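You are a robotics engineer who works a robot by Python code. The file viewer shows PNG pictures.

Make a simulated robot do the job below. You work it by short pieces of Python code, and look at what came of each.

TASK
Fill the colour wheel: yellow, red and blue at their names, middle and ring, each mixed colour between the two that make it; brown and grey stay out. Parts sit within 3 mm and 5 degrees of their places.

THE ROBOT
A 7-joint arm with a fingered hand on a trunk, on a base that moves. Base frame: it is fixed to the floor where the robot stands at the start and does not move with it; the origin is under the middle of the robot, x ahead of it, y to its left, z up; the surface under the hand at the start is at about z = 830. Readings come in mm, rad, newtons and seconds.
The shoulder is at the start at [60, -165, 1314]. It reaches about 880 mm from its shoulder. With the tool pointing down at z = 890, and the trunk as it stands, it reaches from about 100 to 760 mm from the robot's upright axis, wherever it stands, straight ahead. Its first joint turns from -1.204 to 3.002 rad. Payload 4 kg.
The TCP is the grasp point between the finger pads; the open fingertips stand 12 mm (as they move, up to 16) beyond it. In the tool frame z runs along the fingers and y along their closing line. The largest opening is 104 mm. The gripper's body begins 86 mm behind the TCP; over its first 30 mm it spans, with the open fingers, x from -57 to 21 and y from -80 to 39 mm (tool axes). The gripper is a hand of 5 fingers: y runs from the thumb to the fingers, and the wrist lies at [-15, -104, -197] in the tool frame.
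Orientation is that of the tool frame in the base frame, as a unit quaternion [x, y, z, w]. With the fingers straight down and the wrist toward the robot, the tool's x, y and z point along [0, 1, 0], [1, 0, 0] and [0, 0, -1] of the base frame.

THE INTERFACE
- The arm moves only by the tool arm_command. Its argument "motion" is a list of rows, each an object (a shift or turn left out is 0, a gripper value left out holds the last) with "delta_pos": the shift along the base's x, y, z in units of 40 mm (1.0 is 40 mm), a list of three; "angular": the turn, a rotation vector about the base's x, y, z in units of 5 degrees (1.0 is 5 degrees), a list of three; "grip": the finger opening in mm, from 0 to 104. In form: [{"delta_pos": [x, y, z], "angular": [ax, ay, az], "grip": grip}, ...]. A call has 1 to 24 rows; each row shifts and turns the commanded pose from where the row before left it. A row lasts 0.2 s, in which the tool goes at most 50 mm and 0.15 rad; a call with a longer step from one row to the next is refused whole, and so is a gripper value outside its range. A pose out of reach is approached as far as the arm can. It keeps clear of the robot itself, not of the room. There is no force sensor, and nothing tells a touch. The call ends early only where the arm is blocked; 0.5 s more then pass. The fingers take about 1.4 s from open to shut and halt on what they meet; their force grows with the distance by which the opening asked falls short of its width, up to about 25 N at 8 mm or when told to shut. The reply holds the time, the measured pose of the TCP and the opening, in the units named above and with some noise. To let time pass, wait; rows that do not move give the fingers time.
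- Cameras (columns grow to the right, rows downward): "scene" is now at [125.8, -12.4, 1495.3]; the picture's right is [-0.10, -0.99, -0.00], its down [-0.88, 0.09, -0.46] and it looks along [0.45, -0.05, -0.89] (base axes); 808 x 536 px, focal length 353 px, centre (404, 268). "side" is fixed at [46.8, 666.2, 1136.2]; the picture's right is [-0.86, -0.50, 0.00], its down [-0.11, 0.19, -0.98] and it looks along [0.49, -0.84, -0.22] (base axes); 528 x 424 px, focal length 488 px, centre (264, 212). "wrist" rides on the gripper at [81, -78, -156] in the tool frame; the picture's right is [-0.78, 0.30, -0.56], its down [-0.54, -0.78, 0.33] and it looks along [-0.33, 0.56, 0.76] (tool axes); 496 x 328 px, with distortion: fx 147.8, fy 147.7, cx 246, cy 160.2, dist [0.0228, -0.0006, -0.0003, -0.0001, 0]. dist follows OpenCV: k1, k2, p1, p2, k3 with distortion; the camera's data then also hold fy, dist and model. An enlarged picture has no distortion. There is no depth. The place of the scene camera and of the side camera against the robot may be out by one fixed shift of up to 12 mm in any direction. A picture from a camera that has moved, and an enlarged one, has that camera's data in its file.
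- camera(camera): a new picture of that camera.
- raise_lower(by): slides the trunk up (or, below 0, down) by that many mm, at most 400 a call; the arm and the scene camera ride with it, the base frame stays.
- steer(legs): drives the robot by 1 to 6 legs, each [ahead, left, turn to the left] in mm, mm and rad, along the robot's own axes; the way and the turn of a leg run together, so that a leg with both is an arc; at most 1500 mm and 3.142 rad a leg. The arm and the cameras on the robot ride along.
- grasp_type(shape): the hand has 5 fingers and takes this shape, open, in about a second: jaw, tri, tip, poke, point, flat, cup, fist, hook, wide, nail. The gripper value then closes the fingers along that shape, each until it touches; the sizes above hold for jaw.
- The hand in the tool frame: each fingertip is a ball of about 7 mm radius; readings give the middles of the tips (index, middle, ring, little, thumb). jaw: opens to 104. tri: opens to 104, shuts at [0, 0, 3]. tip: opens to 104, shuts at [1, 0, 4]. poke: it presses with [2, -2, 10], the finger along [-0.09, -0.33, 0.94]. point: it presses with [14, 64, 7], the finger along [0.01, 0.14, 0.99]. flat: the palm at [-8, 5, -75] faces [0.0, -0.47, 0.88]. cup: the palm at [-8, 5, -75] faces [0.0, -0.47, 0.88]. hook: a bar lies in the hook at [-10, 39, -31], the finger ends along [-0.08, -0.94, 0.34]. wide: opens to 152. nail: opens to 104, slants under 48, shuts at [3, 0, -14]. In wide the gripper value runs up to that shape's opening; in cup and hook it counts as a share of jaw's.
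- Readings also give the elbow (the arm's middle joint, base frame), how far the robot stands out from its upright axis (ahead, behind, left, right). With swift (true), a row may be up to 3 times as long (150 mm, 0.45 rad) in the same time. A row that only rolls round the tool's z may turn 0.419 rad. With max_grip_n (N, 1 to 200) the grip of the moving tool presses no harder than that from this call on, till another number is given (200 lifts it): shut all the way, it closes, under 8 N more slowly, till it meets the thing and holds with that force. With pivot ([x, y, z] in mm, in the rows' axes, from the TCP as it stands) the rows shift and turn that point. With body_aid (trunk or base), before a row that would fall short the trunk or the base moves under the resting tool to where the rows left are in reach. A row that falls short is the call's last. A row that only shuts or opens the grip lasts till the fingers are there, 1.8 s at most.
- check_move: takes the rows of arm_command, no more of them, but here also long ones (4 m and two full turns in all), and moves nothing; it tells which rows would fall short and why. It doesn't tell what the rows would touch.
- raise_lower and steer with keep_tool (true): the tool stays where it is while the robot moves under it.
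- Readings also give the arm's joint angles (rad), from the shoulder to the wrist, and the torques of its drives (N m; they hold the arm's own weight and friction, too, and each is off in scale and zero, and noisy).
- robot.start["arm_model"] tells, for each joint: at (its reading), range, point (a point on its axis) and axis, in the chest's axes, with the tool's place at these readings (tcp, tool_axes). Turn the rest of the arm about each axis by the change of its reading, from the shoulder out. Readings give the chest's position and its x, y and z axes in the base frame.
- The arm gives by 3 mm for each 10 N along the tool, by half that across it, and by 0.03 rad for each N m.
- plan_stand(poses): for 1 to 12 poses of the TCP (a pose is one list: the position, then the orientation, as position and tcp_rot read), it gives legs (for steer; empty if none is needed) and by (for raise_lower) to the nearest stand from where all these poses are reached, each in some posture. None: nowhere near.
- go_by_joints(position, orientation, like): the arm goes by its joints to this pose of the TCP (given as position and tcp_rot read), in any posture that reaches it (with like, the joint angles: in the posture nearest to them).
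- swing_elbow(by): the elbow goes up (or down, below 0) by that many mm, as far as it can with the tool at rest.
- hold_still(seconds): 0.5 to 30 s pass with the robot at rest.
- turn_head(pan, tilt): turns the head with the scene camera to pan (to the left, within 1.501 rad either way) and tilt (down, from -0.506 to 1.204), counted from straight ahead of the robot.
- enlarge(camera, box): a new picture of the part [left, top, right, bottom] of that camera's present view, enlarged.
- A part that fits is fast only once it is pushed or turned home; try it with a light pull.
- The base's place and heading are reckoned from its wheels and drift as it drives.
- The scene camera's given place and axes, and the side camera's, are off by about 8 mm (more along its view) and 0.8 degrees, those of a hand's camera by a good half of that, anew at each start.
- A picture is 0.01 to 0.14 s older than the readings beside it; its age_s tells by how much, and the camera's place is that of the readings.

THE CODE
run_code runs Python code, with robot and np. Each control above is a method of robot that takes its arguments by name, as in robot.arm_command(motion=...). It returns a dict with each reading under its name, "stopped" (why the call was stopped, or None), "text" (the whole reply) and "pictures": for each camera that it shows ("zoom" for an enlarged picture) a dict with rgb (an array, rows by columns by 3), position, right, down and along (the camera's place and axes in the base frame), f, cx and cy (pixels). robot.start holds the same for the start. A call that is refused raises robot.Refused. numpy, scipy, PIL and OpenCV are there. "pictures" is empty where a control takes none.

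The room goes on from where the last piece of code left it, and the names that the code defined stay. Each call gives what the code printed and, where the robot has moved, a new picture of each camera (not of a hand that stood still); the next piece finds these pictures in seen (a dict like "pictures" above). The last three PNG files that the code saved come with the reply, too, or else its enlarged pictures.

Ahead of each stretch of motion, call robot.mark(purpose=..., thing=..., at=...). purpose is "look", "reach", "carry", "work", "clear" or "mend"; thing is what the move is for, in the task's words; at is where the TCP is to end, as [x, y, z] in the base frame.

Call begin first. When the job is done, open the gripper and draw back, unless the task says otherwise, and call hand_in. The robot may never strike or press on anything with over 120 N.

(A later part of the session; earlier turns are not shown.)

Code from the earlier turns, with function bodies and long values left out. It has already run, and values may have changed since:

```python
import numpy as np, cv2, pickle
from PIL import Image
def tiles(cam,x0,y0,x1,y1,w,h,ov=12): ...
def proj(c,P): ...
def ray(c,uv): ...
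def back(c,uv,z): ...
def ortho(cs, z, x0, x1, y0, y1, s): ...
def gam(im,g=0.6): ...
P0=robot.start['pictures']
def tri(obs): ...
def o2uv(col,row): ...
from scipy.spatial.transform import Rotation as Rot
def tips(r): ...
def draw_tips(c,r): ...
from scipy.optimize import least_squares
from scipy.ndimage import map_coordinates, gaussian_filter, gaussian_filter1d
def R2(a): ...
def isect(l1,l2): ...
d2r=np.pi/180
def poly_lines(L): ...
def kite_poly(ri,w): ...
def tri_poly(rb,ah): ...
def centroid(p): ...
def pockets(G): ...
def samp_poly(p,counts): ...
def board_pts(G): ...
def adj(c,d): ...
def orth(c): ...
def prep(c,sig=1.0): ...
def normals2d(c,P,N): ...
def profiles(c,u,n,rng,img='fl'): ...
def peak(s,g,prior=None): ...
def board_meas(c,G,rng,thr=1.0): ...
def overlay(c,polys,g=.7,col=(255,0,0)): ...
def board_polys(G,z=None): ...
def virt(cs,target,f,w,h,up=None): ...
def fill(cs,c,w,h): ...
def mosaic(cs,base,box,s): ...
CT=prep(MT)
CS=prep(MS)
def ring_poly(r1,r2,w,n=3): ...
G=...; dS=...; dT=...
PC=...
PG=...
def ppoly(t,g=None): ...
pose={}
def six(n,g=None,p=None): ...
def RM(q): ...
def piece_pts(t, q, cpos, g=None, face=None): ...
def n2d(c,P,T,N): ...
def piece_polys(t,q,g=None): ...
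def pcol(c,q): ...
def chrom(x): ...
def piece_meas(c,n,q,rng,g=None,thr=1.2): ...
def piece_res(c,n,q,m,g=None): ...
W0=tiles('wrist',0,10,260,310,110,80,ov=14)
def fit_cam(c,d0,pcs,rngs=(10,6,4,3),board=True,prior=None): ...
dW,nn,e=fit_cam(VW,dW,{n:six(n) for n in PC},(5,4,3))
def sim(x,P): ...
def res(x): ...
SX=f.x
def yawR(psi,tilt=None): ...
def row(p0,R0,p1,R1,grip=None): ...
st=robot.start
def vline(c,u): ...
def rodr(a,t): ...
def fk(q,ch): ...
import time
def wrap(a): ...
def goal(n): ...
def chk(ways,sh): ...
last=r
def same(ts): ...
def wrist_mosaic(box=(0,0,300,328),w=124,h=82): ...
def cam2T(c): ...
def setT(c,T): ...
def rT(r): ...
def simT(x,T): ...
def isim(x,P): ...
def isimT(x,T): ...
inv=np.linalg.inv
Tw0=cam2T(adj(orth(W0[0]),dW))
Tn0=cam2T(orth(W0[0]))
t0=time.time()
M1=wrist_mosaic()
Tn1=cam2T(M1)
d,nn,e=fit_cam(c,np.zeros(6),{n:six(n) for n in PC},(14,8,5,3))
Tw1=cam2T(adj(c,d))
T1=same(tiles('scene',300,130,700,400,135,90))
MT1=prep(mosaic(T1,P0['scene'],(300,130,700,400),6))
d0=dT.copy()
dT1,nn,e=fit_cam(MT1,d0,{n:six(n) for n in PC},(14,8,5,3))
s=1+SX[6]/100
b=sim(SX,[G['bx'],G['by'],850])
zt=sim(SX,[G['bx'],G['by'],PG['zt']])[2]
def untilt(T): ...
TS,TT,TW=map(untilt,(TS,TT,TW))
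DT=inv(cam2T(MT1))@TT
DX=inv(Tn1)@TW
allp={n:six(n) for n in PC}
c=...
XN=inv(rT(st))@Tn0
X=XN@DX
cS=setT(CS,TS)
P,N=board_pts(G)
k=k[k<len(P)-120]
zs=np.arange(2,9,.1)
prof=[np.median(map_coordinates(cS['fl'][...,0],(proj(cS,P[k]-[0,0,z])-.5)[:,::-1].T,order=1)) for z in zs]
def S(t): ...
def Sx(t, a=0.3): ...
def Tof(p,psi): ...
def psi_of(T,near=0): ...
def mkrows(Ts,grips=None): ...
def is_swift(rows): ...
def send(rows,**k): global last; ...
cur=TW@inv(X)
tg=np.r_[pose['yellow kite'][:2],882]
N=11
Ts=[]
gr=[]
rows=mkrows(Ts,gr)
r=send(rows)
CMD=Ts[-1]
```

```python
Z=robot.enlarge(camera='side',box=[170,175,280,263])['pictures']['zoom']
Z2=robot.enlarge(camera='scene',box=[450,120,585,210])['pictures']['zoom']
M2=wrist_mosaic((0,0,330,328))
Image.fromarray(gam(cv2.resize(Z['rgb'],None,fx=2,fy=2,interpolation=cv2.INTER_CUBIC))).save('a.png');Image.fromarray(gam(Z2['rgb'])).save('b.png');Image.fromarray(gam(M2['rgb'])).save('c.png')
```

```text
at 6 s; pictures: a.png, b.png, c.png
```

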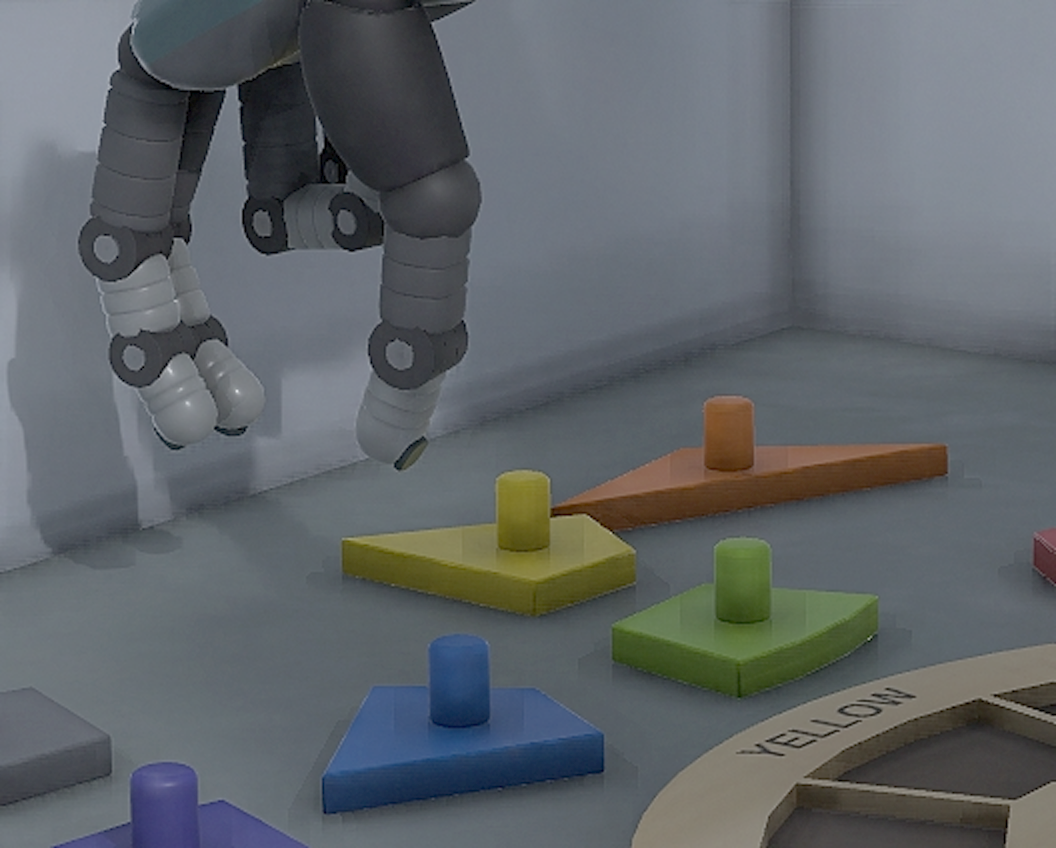

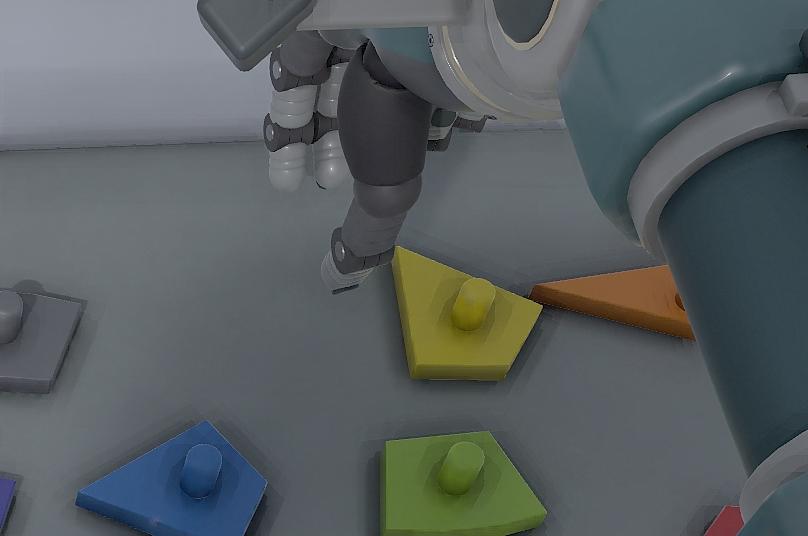

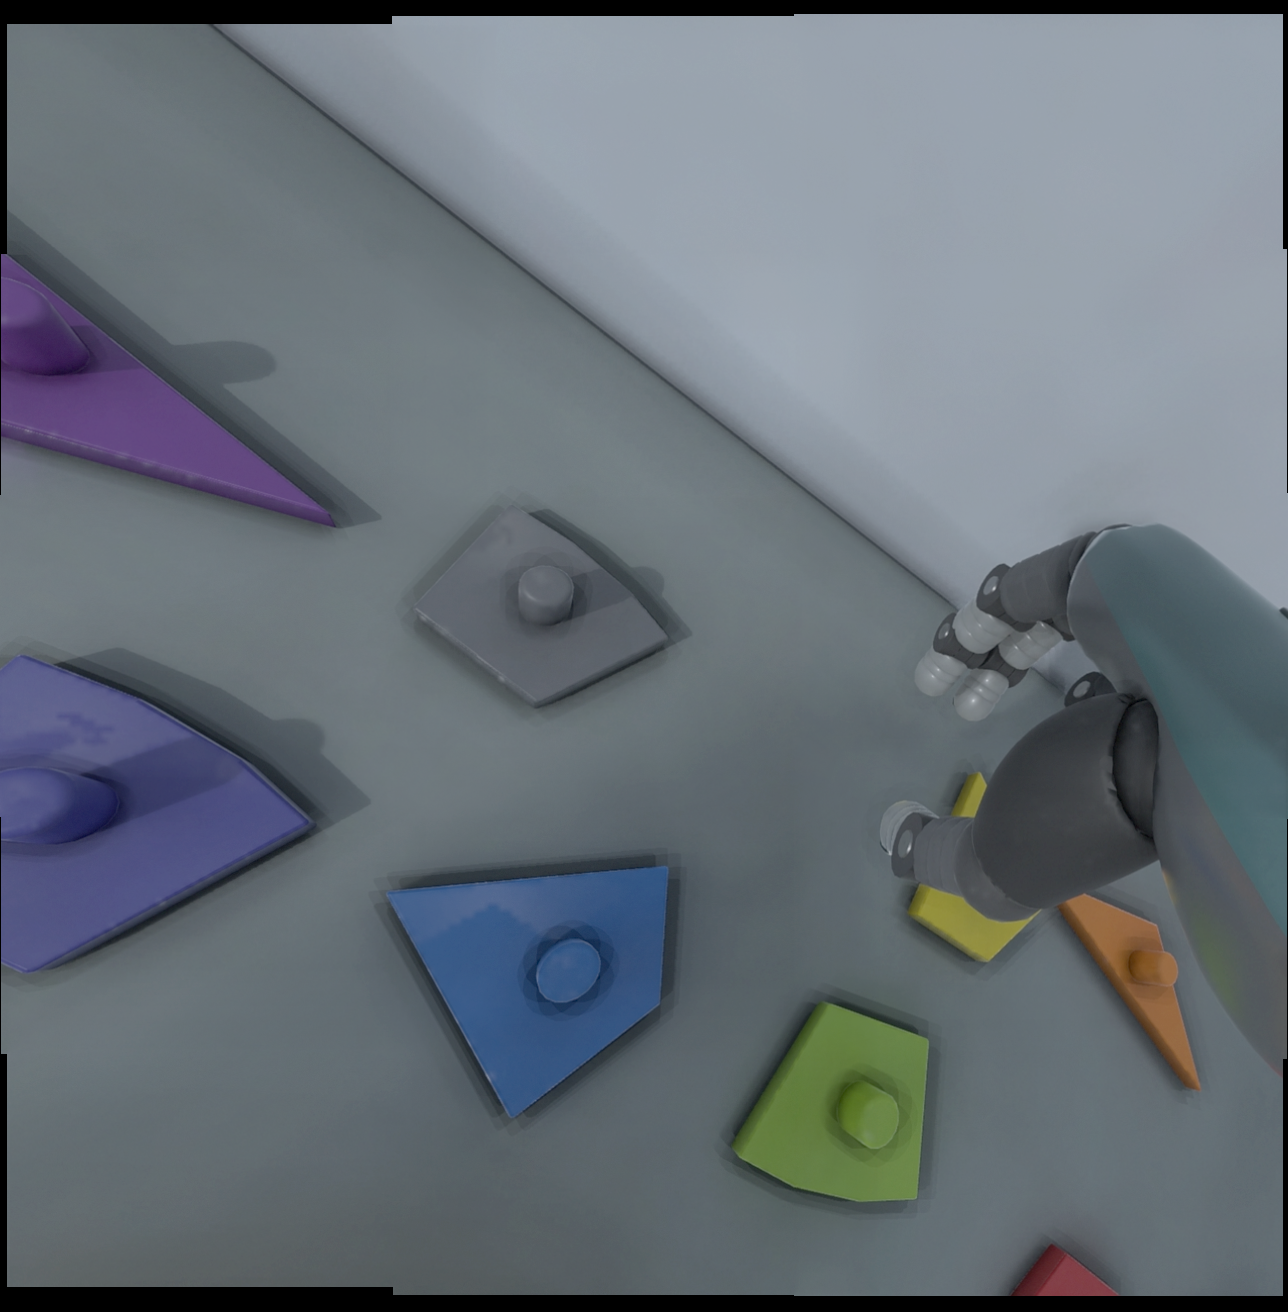

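```python
def side_mosaic(box):
    x0,y0,x1,y1=[int(v) for v in box];x0=max(0,x0);y0=max(0,y0);x1=min(528,max(x1,x0+88));y1=min(424,max(y1,y0+71))
    return setT(prep(mosaic(same(tiles('side',x0,y0,x1,y1,88,71,ov=6)),P0['side'],(x0,y0,x1,y1),6)),TS)
def scene_mosaic(box):
    x0,y0,x1,y1=[int(v) for v in box];x0=max(0,x0);y0=max(0,y0);x1=min(808,max(x1,x0+135));y1=min(536,max(y1,y0+90))
    c=prep(mosaic(same(tiles('scene',x0,y0,x1,y1,135,90,ov=6)),P0['scene'],(x0,y0,x1,y1),6));return setT(c,cam2T(c)@DT)
def fit_flat(n,cams,p,z=None,rngs=(12,8,5,3)):
    p=np.array(p,float);z=PG['zt'] if z is None else z
    q=lambda p:np.array([p[0],p[1],z,0,0,p[2]])
    for rng in rngs:
        ms=[piece_meas(c,n,q(p),rng) for c in cams]
        if sum(len(m[0]) for m in ms)<10: return p,0,9
        f=least_squares(lambda p:np.concatenate([piece_res(c,n,q(p),m) for c,m in zip(cams,ms)]),p,loss='cauchy',f_scale=max(.6,rng/5));p=f.x
    return p,[len(m[0]) for m in ms],round(float(np.median(abs(f.fun))),2)
cs=side_mosaic((140,170,310,280));ct=scene_mosaic((400,120,640,380))
stat={n:six(n) for n in PC if n!='yellow kite'}
d,nn,e=fit_cam(ct,np.zeros(6),stat,(8,5,3));print('scene',d,nn,e);ct=adj(ct,d)
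print('side',fit_cam(cs,np.zeros(6),stat,(5,3)))
old=pose['yellow kite'].copy()
g0=back(setT(Z2,cam2T(ct)),(468,316),835);print(g0)
p,nn,e=fit_flat('yellow kite',[cs,ct],[g0[0],g0[1],old[2]]);print(old,p,nn,e);pose['yellow kite']=p
for n in('orange triangle','yellow-green','blue kite','grey'): print(n,pose[n],fit_flat(n,[cs,ct],pose[n],rngs=(6,4,3)))
Tn2=cam2T(M2);c=setT(M2,Tn2@DX);d,nn,e=fit_cam(c,np.zeros(6),{n:six(n) for n in PC},(20,12,8,5,3),board=False);print('wrist',d,nn,e);cw=adj(c,d)
cur=cam2T(cw)@inv(X);print(cur,CMD,rT(last),Tn2@inv(XN))
def tipim(c,T,r,half=220,z=2):
    im=gam(c['rgb'],.6).copy();u0=proj(c,T[:3,3]).astype(int)
    im=cv2.resize(im[max(0,u0[1]-half):u0[1]+half,max(0,u0[0]-half):u0[0]+half],None,fx=z,fy=z,interpolation=cv2.INTER_CUBIC);o=np.maximum(0,u0-half)
    for p in np.array(r['fingertips'])[[0,1,4]]@T[:3,:3].T+T[:3,3]:
        u=(proj(c,p)-o)*z;rad=z*7*c['f']/((p-c['position'])@c['along']);cv2.circle(im,(int(u[0]),int(u[1])),int(rad),(255,0,0),1,cv2.LINE_AA)
    return im
for k,c in zip('abc',(cs,ct,cw)): Image.fromarray(tipim(c,cur,last,150,3)).save(k+'.png')
```

```text
scene [ 0.39  0.12  0.22 -0.01  0.03 -0.01] 806 0.10196656855939057
side (array([-0.07, -0.07,  0.15,  0.01, -0.  ,  0.01]), 539, np.float64(0.14159533430979382))
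[ 678.83 -227.9   835.  ]
[ 693.68 -164.75   19.11] [ 677.11 -226.78   22.79] [48, 50] 0.19
orange triangle [ 676.88 -318.45  -25.25] (array([ 676.9 , -318.6 ,  -25.28]), [54, 22], 0.2)
yellow-green [ 598.41 -200.87  181.01] (array([ 598.38, -200.87,  180.84]), [51, 51], 0.15)
blue kite [ 607.64 -103.52   87.55] (array([ 607.74, -103.64,   87.56]), [49, 43], 0.22)
grey [690.48 -42.17 -11.44] (array([690.37, -42.05, -11.64]), [52, 53], 0.27)
wrist [ 4.86 -0.46 -5.21 -0.08  0.14 -0.05] 295 0.3446659184283493
[[   0.      1.     -0.    696.02]
 [   1.     -0.      0.   -163.59]
 [   0.     -0.     -1.    879.8 ]
 [   0.      0.      0.      1.  ]] [[   0.      1.      0.    693.68]
 [   1.      0.      0.   -164.75]
 [   0.      0.     -1.    882.  ]
 [   0.      0.      0.      1.  ]] [[   0.     1.    -0.   691.6]
 [   1.     0.     0.  -162.3]
 [   0.    -0.    -1.   884. ]
 [   0.     0.     0.     1. ]] [[   0.      1.      0.    691.64]
 [   1.     -0.      0.   -162.85]
 [   0.      0.     -1.    885.09]
 [   0.      0.      0.      1.  ]]
at 6 s; pictures: a.png, b.png, c.png
```

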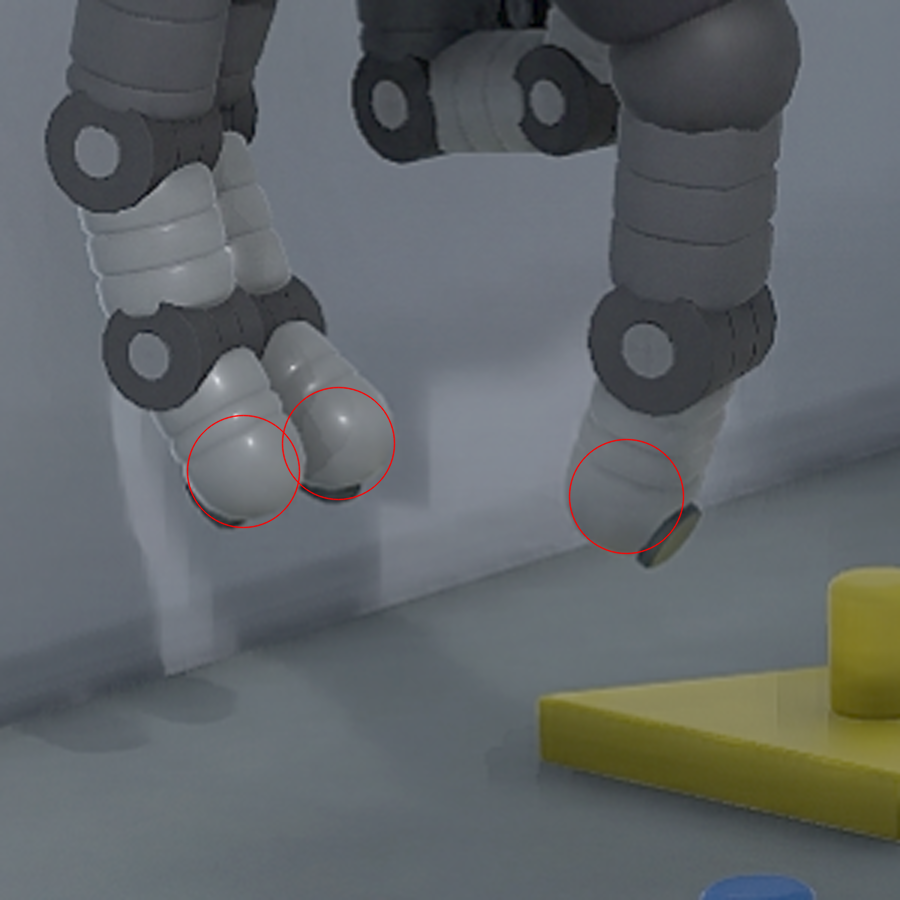

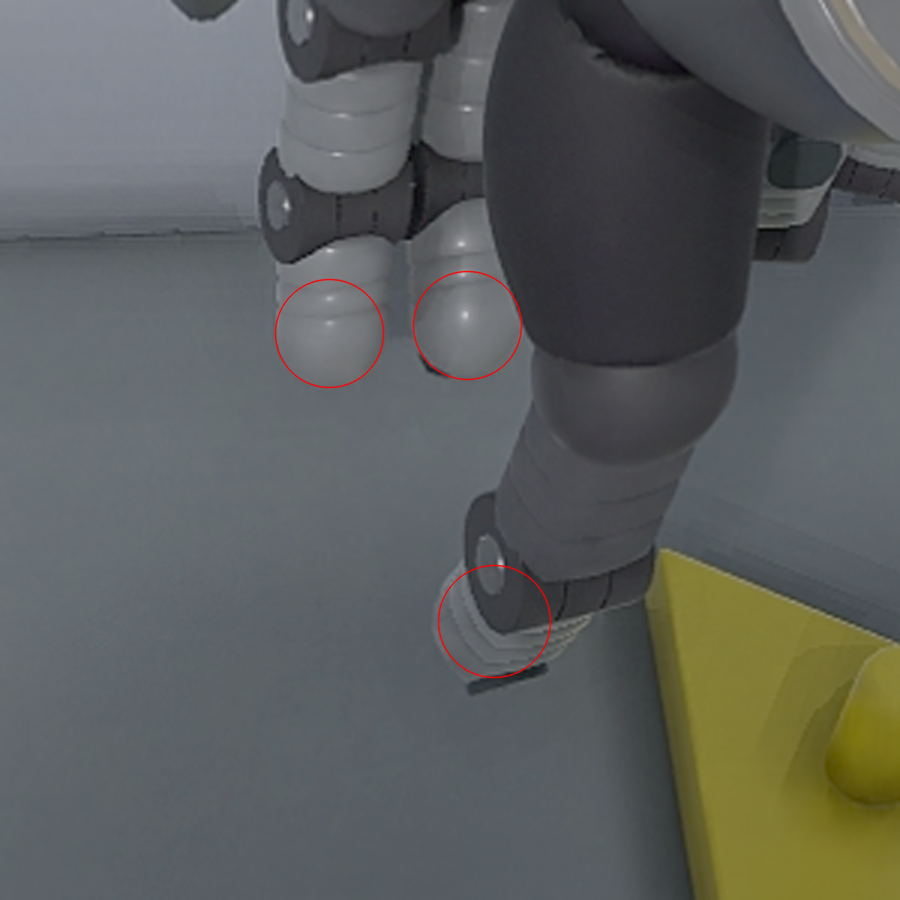

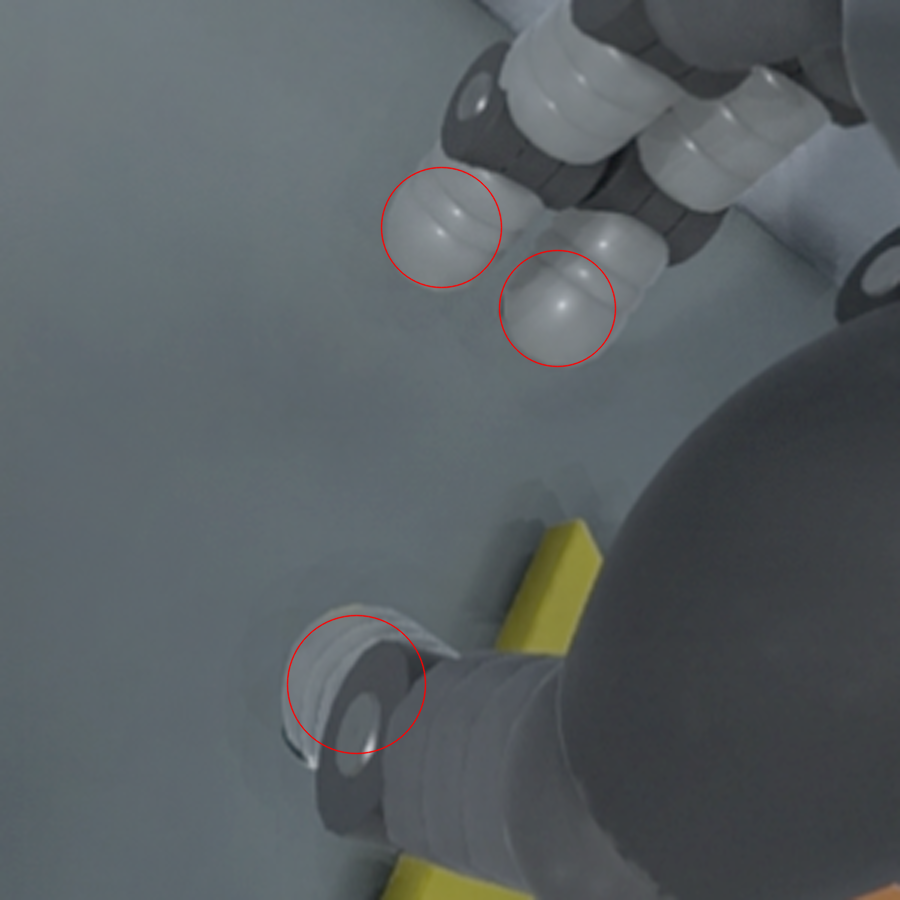

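```python
KT=np.array([0,1.0,0]);ZG=PG['zt']+PG['th']+13.4
def grasp_T(n,psi):
    T=Tof([pose[n][0],pose[n][1],ZG],psi);T[:3,3]-=T[:3,:3]@KT;return T
def interp(T0,T1,a,b,c=None):
    # a: share of xy, b: share of z, c: share of the turn
    c=a if c is None else c
    T=np.eye(4);T[:3,3]=T0[:3,3]+(T1[:3,3]-T0[:3,3])*np.array([a,a,b])
    T[:3,:3]=Rot.from_rotvec(Rot.from_matrix(T1[:3,:3]@T0[:3,:3].T).as_rotvec()*c).as_matrix()@T0[:3,:3];return T
tgt=grasp_T('yellow kite',0)
Ts=[interp(cur,tgt,S(i/4.5),S((i-2.5)/4.5)) for i in range(8)]
print([T[:3,3].round(1).tolist() for T in Ts])
robot.mark(purpose='reach',thing='yellow middle piece',at=list(map(float,tgt[:3,3])))
r=send(mkrows(Ts))
def look_wrist(Tguess,pcs,board=True,box=(0,40,330,328),rngs=(20,12,8,5,3)):
    M=wrist_mosaic(box);c=setT(M,Tguess@X)
    d,nn,e=fit_cam(c,np.zeros(6),pcs,rngs,board=board);c=adj(c,d);T=cam2T(c)@inv(X)
    print('wrist fit',d,nn,round(e,2),'tcp',T[:3,3],'psi',round(psi_of(T),2),'tilt',np.degrees(T[:2,2]))
    return c,T
cw,cur=look_wrist(tgt,{n:six(n) for n in PC if n!='yellow kite'},False)
cs=side_mosaic((180,190,268,261))
print(tgt[:3,3],fit_flat('yellow kite',[cs,cw],pose['yellow kite'],rngs=(8,5,3)))
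for k,c in zip('ab',(cs,cw)): Image.fromarray(tipim(c,cur,last,150,3)).save(k+'.png')
```

```text
[[696.0, -163.6, 879.8], [693.7, -171.0, 879.8], [687.8, -189.7, 879.8], [681.1, -211.0, 878.8], [676.7, -224.9, 871.9], [676.1, -226.8, 861.3], [676.1, -226.8, 852.0], [676.1, -226.8, 848.3]]
t 8.1 pos [670.2, -226.9, 853.4] q [0.621, 0.525, -0.251, 0.935, 0.668, -0.887, -0.162] w 35.2 elbow [247.8, -187.9, 1082.1] stop None 
wrist fit [-0.72 -2.24 -0.35  0.14 -0.06 -0.1 ] 206 0.38 tcp [ 675.43 -228.75  847.84] psi -0.1 tilt [0.06 0.14]
[ 676.11 -226.78  848.29] (array([ 677.32, -226.93,   22.83]), [38, 41], 0.25)
at 8 s; pictures: scene, wrist, side, a.png, b.png
```

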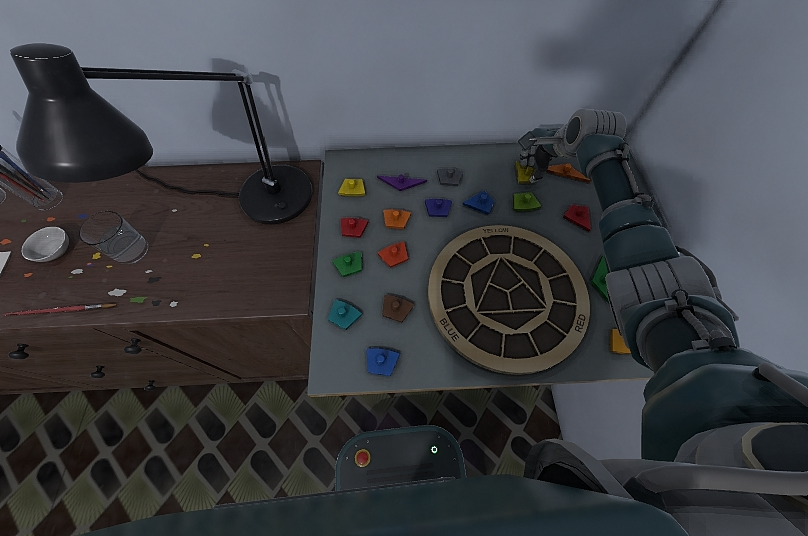

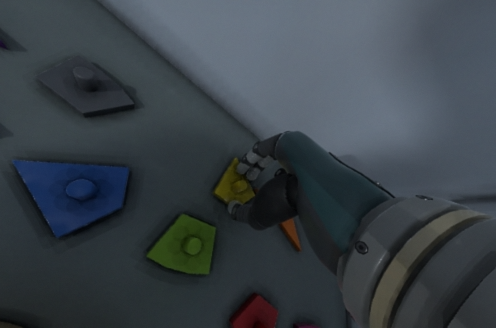

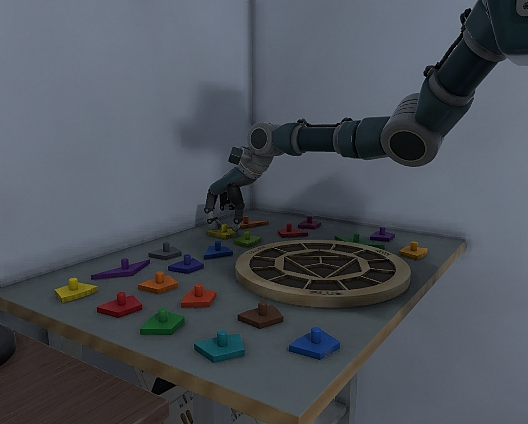

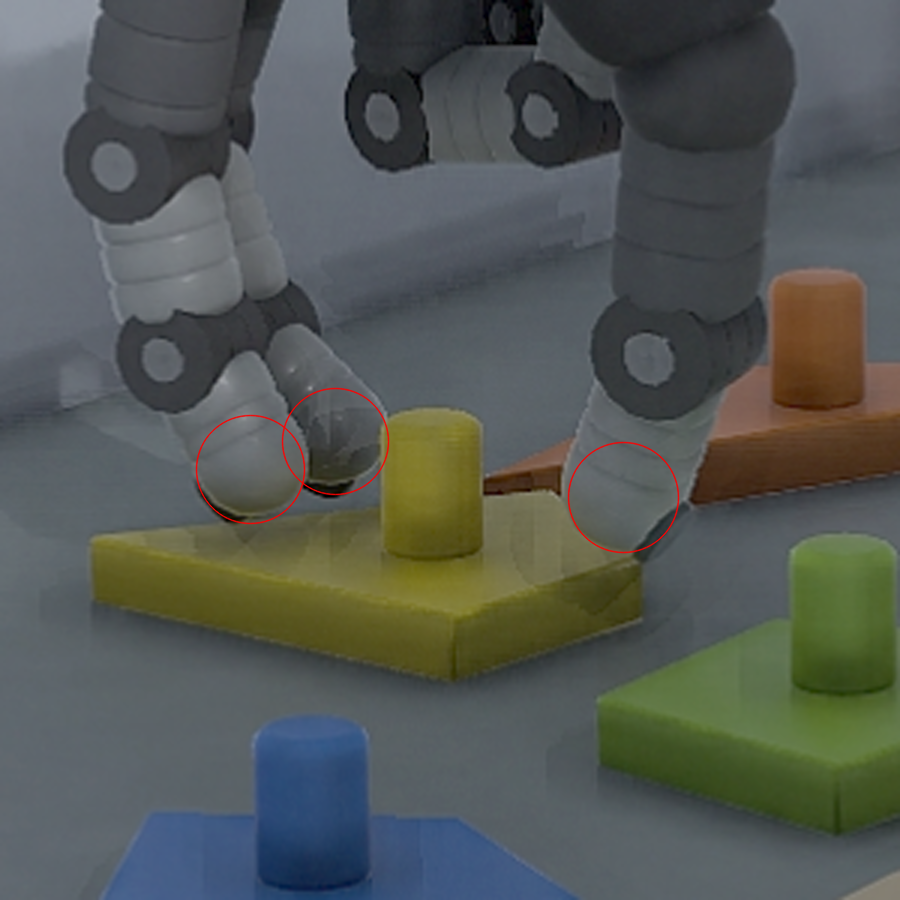

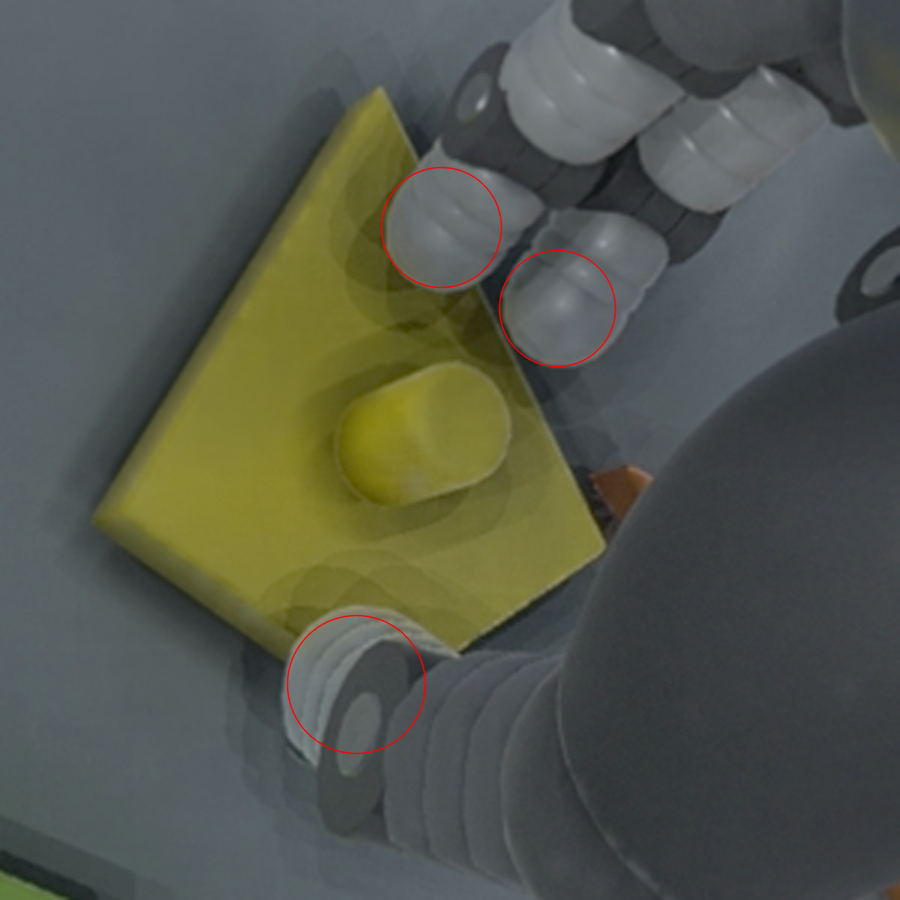

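```python
rows=mkrows([cur,Tof(tgt[:3,3],psi_of(cur))],[0,24]);rows[0]['angular']=[0,0,0]
rows.append(dict(grip=0))
r=send(rows,max_grip_n=10);print(r['fingertips'])
cw,cur=look_wrist(tgt,{n:six(n) for n in PC if n!='yellow kite'},False)
cs=side_mosaic((180,190,268,261))
def fit6(n,cams,q,rngs=(12,8,5,3),tiltw=.3):
    q=np.array(q,float);q0=q.copy()
    for rng in rngs:
        ms=[piece_meas(c,n,q,rng) for c in cams]
        f=least_squares(lambda q:np.r_[np.concatenate([piece_res(c,n,q,m) for c,m in zip(cams,ms)]),(q-q0)*np.array([.1,.1,.1,tiltw,tiltw,.05])],q,loss='cauchy',f_scale=max(.6,rng/5));q=f.x
    sd=np.sqrt(np.diag(inv(f.jac.T@f.jac)))*.5
    return q,[len(m[0]) for m in ms],round(float(np.median(abs(f.fun))),2),sd
def q2T(q): T=np.eye(4);T[:3,:3]=RM(q);T[:3,3]=q[:3];return T
def T2q(T):
    z=T[:3,2];ax=np.cross([0,0,1],z);s=np.linalg.norm(ax);rv=ax/max(s,1e-9)*np.arctan2(s,z[2])
    M=Rot.from_rotvec(rv).as_matrix().T@T[:3,:3];return np.r_[T[:3,3],rv[:2]/d2r,np.degrees(np.arctan2(M[1,0],M[0,0]))]
def crop(c,P,polys,half=160,z=2.5):
    u0=proj(c,P).astype(int);x0,y0=max(0,u0[0]-half),max(0,u0[1]-half)
    cc=dict(c);im=np.zeros((2*half,2*half,3),np.uint8);s=c['rgb'][y0:y0+2*half,x0:x0+2*half];im[:s.shape[0],:s.shape[1]]=s
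    cc['rgb']=cv2.resize(im,None,fx=z,fy=z,interpolation=cv2.INTER_CUBIC);cc['f']=c['f']*z;cc['cx']=(c['cx']-x0)*z;cc['cy']=(c['cy']-y0)*z
    return overlay(cc,polys,.6,(255,255,255))
n='yellow kite';q,nn,e,sd=fit6(n,[cs,cw],six(n));print(q,nn,e,sd);HP=inv(cur)@q2T(q);print(HP)
Image.fromarray(np.hstack([crop(c,q[:3]+[0,0,10],piece_polys(PC[n][0],q)) for c in(cs,cw)])).save('a.png')
```

```text
Traceback (most recent call last):
  File "code23", line 4, in <module>
    r=send(rows,max_grip_n=10);print(r['fingertips'])
  File "code19", line 17, in send
    if is_swift(rows): k['swift']=True
       ~~~~~~~~^^^^^^
  File "code19", line 14, in is_swift
    def is_swift(rows): return any(np.linalg.norm(r['delta_pos'])*40>49.5 or np.linalg.norm(r['angular'])*5*d2r>.149 for r in rows)
                               ~~~^^^^^^^^^^^^^^^^^^^^^^^^^^^^^^^^^^^^^^^^^^^^^^^^^^^^^^^^^^^^^^^^^^^^^^^^^^^^^^^^^^^^^^^^^^^^^^^^^
  File "code19", line 14, in <genexpr>
    def is_swift(rows): return any(np.linalg.norm(r['delta_pos'])*40>49.5 or np.linalg.norm(r['angular'])*5*d2r>.149 for r in rows)
                                                  ~^^^^^^^^^^^^^
KeyError: 'delta_pos'
at 8 s; pictures: none, as the robot has not moved
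```

```python
def is_swift(rows): return any(np.linalg.norm(r.get('delta_pos',[0]))*40>49.5 or np.linalg.norm(r.get('angular',[0]))*5*d2r>.149 for r in rows)
def fit6(n,cams,q,rngs=(12,8,5,3),tiltw=.3):
    q=np.array(q,float);q0=q.copy()
    for rng in rngs:
        ms=[piece_meas(c,n,q,rng) for c in cams]
        f=least_squares(lambda q:np.r_[np.concatenate([piece_res(c,n,q,m) for c,m in zip(cams,ms)]),(q-q0)*np.array([.1,.1,.1,tiltw,tiltw,.05])],q,loss='cauchy',f_scale=max(.6,rng/5));q=f.x
    sd=np.sqrt(np.diag(np.linalg.pinv(f.jac.T@f.jac)))*.5
    return q,[len(m[0]) for m in ms],round(float(np.median(abs(f.fun))),2),sd
def q2T(q): T=np.eye(4);T[:3,:3]=RM(q);T[:3,3]=q[:3];return T
def T2q(T):
    z=T[:3,2];ax=np.cross([0,0,1],z);s=np.linalg.norm(ax);rv=ax/max(s,1e-9)*np.arctan2(s,z[2])
    M=Rot.from_rotvec(rv).as_matrix().T@T[:3,:3];return np.r_[T[:3,3],rv[:2]/d2r,np.degrees(np.arctan2(M[1,0],M[0,0]))]
def crop(c,P,polys,half=160,z=2.5):
    u0=proj(c,P).astype(int);x0,y0=max(0,u0[0]-half),max(0,u0[1]-half)
    cc=dict(c);im=np.zeros((2*half,2*half,3),np.uint8);s=c['rgb'][y0:y0+2*half,x0:x0+2*half];im[:s.shape[0],:s.shape[1]]=s
    cc['rgb']=cv2.resize(im,None,fx=z,fy=z,interpolation=cv2.INTER_CUBIC);cc['f']=c['f']*z;cc['cx']=(c['cx']-x0)*z;cc['cy']=(c['cy']-y0)*z
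    return overlay(cc,polys,.6,(255,255,255))
r=send(rows,max_grip_n=10);print(r['fingertips'])
cw,cur=look_wrist(tgt,{n:six(n) for n in PC if n!='yellow kite'},False)
cs=side_mosaic((180,190,268,261))
n='yellow kite';q,nn,e,sd=fit6(n,[cs,cw],six(n));print(q,nn,e,sd);HP=inv(cur)@q2T(q);print(HP)
Image.fromarray(np.hstack([crop(c,q[:3]+[0,0,10],piece_polys(PC[n][0],q)) for c in(cs,cw)])).save('a.png')
```

```text
t 10.1 pos [670.9, -223.8, 851.7] q [0.623, 0.522, -0.253, 0.937, 0.661, -0.887, -0.157] w 5.5 elbow [250.1, -189.6, 1083.6] stop None 
[[8.9, 6.1, 4.1], [-8.4, 9.0, 3.6], [-24.9, -7.0, -60.3], [-36.0, -7.3, -67.2], [-0.9, -10.9, 1.8]]
wrist fit [ 0.04  0.32 -0.57  0.13 -0.12 -0.12] 208 0.4 tcp [ 676.32 -226.27  847.71] psi -0.12 tilt [0.12 0.13]
[ 676.23 -227.2   827.36    0.96    1.53   17.62] [28, 27] 0.09 [0.07 0.06 0.08 0.23 0.16 0.2 ]
[[ 0.3   0.95 -0.01 -0.98]
 [ 0.95 -0.3   0.03 -0.13]
 [ 0.02 -0.02 -1.   20.35]
 [ 0.    0.    0.    1.  ]]
at 10 s; pictures: scene, wrist, side, a.png
```

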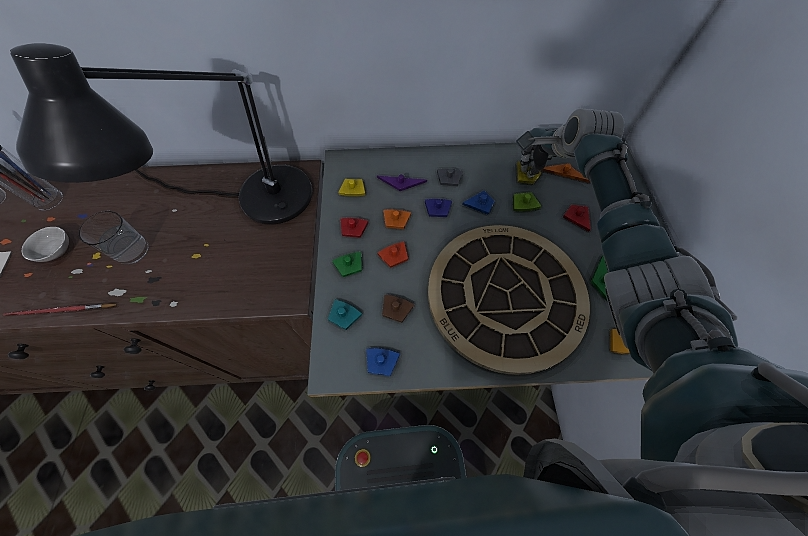

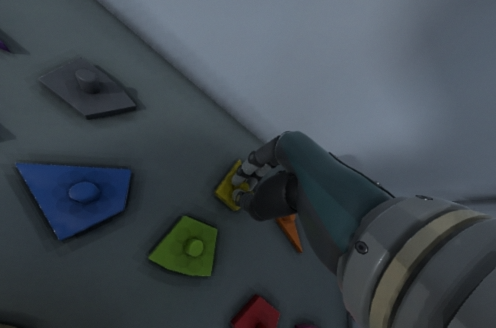

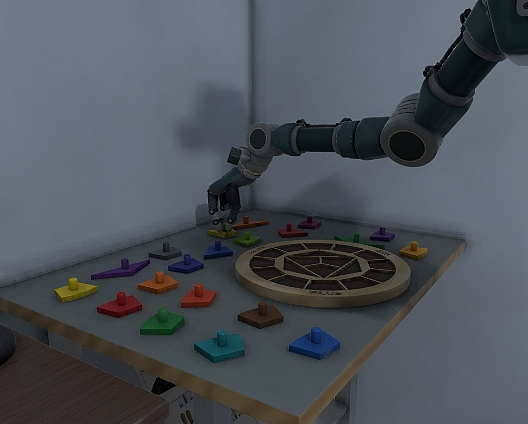

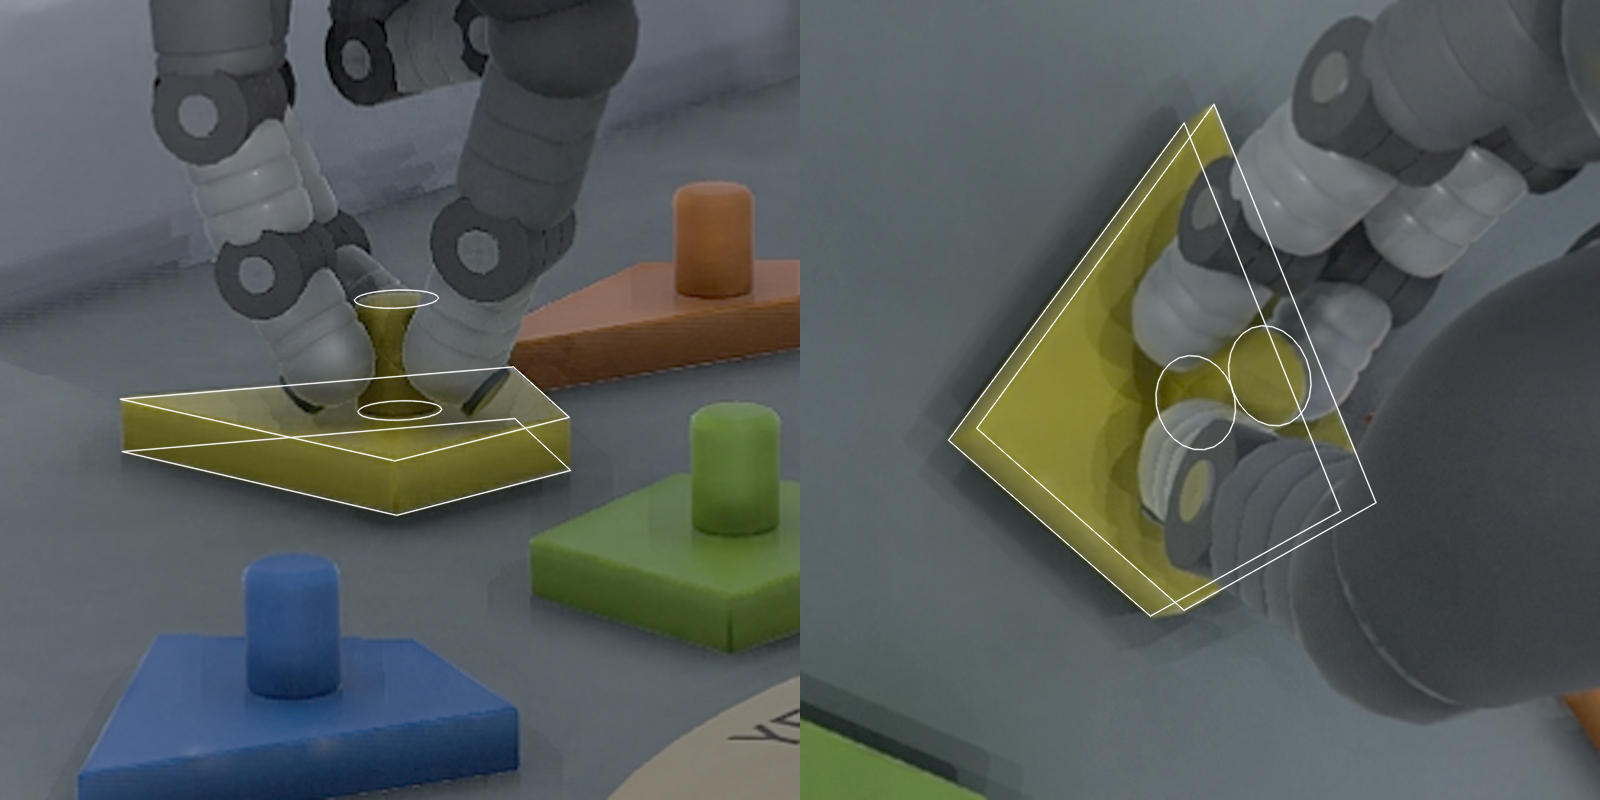

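```python
LOG=[]
def travel(T0,psi0,T1,psi1,zt,Tl=5,Td=5,t1=2,t2=2,vmax=44,wmax=12.5,grip=None):
    # arc from T0 to T1 over height zt, the turn about z from psi0 to psi1 on the way
    p0,p1=T0[:3,3],T1[:3,3];dist=np.linalg.norm((p1-p0)[:2]);dp=psi1-psi0
    n=int(np.ceil(max(dist/vmax/.7,abs(dp)/wmax/.7,5)));n=min(n,24-t1-t2);N=n+t1+t2
    E0=T0[:3,:3]@yawR(psi0).as_matrix().T;E1=T1[:3,:3]@yawR(psi1).as_matrix().T
    e0=Rot.from_matrix(E0).as_rotvec();e1=Rot.from_matrix(E1).as_rotvec();Ts=[]
    for i in range(N+1):
        a=Sx((i-t1)/n);T=np.eye(4)
        T[:2,3]=p0[:2]+(p1-p0)[:2]*a;T[2,3]=p0[2]+(zt-p0[2])*S(i/Tl)+(p1[2]-zt)*S((i-(N-Td))/Td)
        T[:3,:3]=(Rot.from_rotvec(e0+(e1-e0)*a)*yawR(psi0+dp*a)).as_matrix();Ts.append(T)
    return Ts
def goalT(n,h): g=goal(n);return q2T(np.array([g[0],g[1],G['zb']+h,0,0,g[2]]))
def flatHP(cur,q):
    q=q.copy();q[3:5]=0;return inv(Tof(cur[:3,3],psi_of(cur)))@q2T(q)
T1=goalT(n,12)@inv(flatHP(cur,q));psi0=psi_of(cur);psi1=psi_of(T1,psi0-22)
Ts=travel(cur,psi0,T1,psi1,912);rows=mkrows(Ts)
print(len(rows),psi1,is_swift(rows),robot.check_move(motion=rows)['text'][:100])
LOG.append((cur.copy(),last))
robot.mark(purpose='carry',thing='yellow middle piece',at=list(map(float,T1[:3,3]-[0,0,17])))
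r=send(rows);print(r['fingertips'])
def boxes(P,c,base,hw,hh):
    cc=setT(dict(base),cam2T(c)) if isinstance(c,dict) else setT(dict(base),c);u=proj(cc,P);return (u[0]-hw,u[1]-hh,u[0]+hw,u[1]+hh)
def statics(ex): return {k:(six(k) if k not in DONE else DONE[k]) for k in PC if k!=ex}
DONE={}
cw,cur=look_wrist(T1,statics(n));LOG.append((cur.copy(),last))
cs=side_mosaic(boxes(T1[:3,3]-[0,0,15],TS,P0['side'],60,35))
ct=scene_mosaic((420,215,600,385));d,nn,e=fit_cam(ct,np.zeros(6),{},(8,5,3));print('scene',d,nn,e);ct=adj(ct,d)
q,nn,e,sd=fit6(n,[cs,cw,ct],T2q(cur@HP));print(q,nn,e,sd,goal(n));HP=inv(cur)@q2T(q);print(T2q(Tof([0,0,0],0)@HP))
Image.fromarray(np.hstack([crop(c,q[:3]+[0,0,10],piece_polys(PC[n][0],q)+board_polys(G),160,2) for c in(cs,cw,ct)])).save('a.png')
```

```text
14 -20.857913142201795 False every row is in reach
fingertips at the last pose, as now bent (base frame): [[414.0, -97.0, 879.0],
t 14.1 pos [404.5, -103.0, 881.2] q [-0.244, 0.518, -0.115, 2.178, 0.049, -1.333, 0.742] w 5.9 elbow [6.6, -188.9, 1020.7] stop None 
[[9.7, 6.6, 3.3], [-9.5, 9.4, 3.7], [-25.5, -3.7, -65.9], [-37.0, -6.4, -70.1], [-0.9, -10.9, 1.8]]
wrist fit [-3.22  0.91 -0.55  0.08  0.27  0.21] 721 0.19 tcp [ 406.73 -103.86  876.83] psi -20.65 tilt [-0.27  0.08]
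scene [ 0.09  0.51 -0.08 -0.04  0.   -0.02] 338 0.09406205948084714
[ 406.16 -104.38  856.62    2.39    0.98   -2.18] [33, 26, 25] 0.23 [0.06 0.06 0.08 0.24 0.15 0.18] [ 409.92 -105.99   -3.11]
[ -0.25  -0.68 -20.21   1.9    1.48  18.48]
at 14 s; pictures: scene, wrist, side, a.png
```

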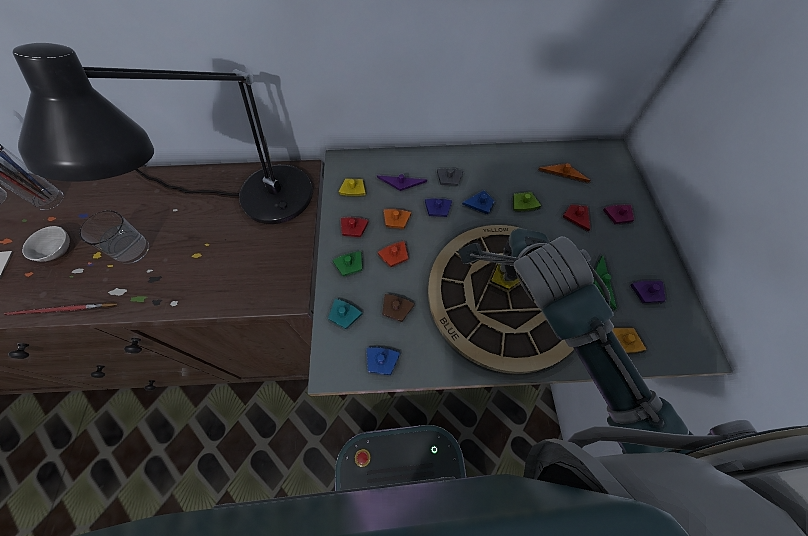

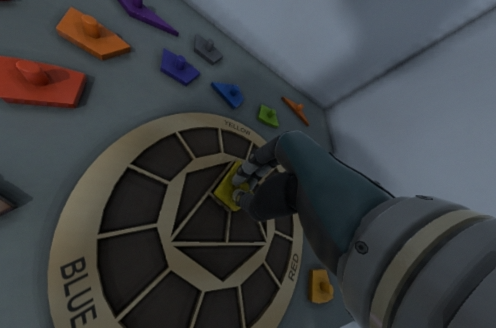

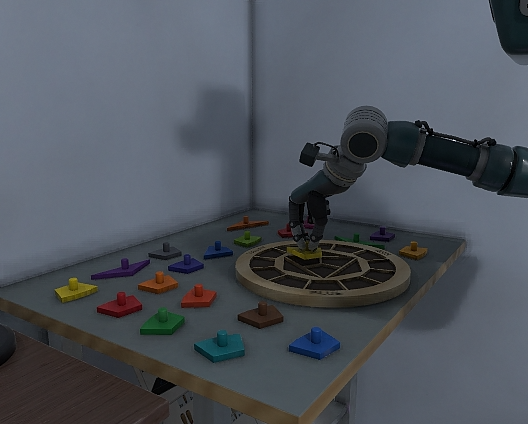

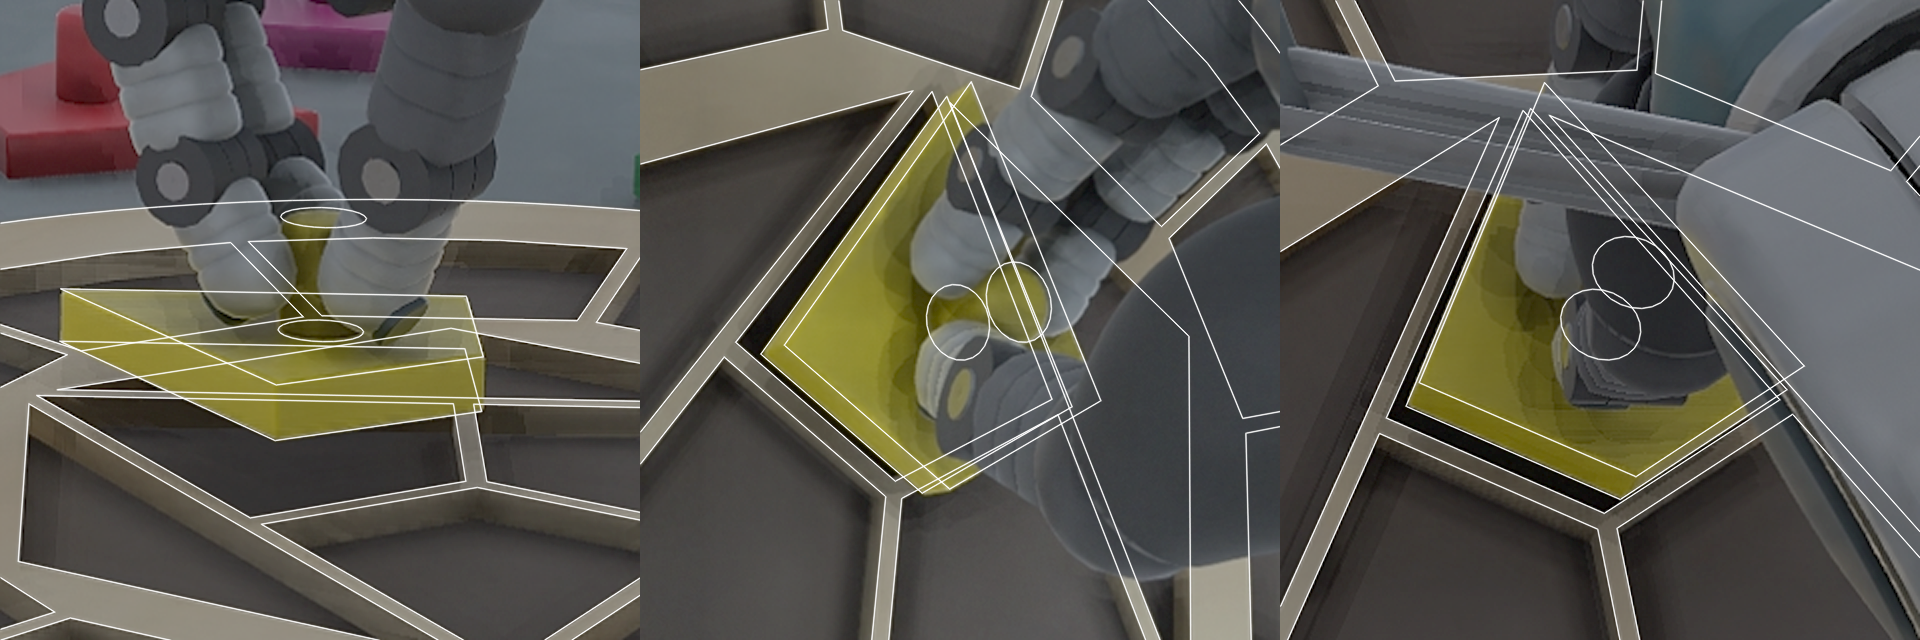

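```python
def align_rows(cur,HP,n,h,k=3):
    T1=goalT(n,h)@inv(HP)
    Ts=[interp(cur,T1,S(i/(k-1)) if k>2 else i/k,S(i/k)) for i in range(k+1)]
    return mkrows(Ts),T1
def measure_held(n,Tg,HP,scene=True,rngs=(12,8,5,3),save='a.png',wr=(20,12,8,5,3)):
    cw,cur=look_wrist(Tg,statics(n),rngs=wr);LOG.append((cur.copy(),last))
    P=(cur@HP)[:3,3]
    cams=[side_mosaic(boxes(P+[0,0,5],TS,P0['side'],58 if PC[n][0]=='t' else 44,35)),cw]
    if scene:
        ct=scene_mosaic((420,215,600,385));d,nn,e=fit_cam(ct,np.zeros(6),{},(8,5,3))
        if nn>120 and abs(d[:3]).max()<4: cams.append(adj(ct,d))
        else: print('scene not used',d,nn)
    q,nn,e,sd=fit6(n,cams,T2q(cur@HP),rngs);g=goal(n)
    print('piece err xy',q[:2]-g[:2],'h',round(q[2]-G['zb'],2),'tilt',q[3:5],'yaw',round(wrap(q[5]-g[2]),2),nn,e,'sd',sd)
    HP=inv(cur)@q2T(q);print('in hand',T2q(Tof([0,0,0],0)@HP))
    Image.fromarray(np.hstack([crop(c,q[:3]+[0,0,10],piece_polys(PC[n][0],q)+[board_polys(G)[PC[n][1]]],200,1.5) for c in cams])).save(save)
    return cur,HP,q
rows,T1=align_rows(cur,HP,n,2)
r=send(rows)
cur,HP,q=measure_held(n,T1,HP)
```

```text
t 15.1 pos [408.4, -104.5, 874.4] q [-0.241, 0.494, -0.148, 2.157, -0.042, -1.321, 0.761] w 5.9 elbow [5.3, -180.5, 1017.2] stop None 
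wrist fit [-0.09  0.39  1.23 -0.18  0.   -0.09] 686 0.17 tcp [ 409.89 -104.81  869.11] psi -21.65 tilt [ 0.67 -2.5 ]
piece err xy [-0.28 -0.2 ] h 3.53 tilt [0.03 0.19] yaw -0.09 [35, 26, 15] 0.17 sd [0.06 0.07 0.09 0.27 0.15 0.18]
in hand [ -0.27  -0.65 -20.24   2.03   1.73  18.48]
at 15 s; pictures: scene, wrist, side, a.png
```

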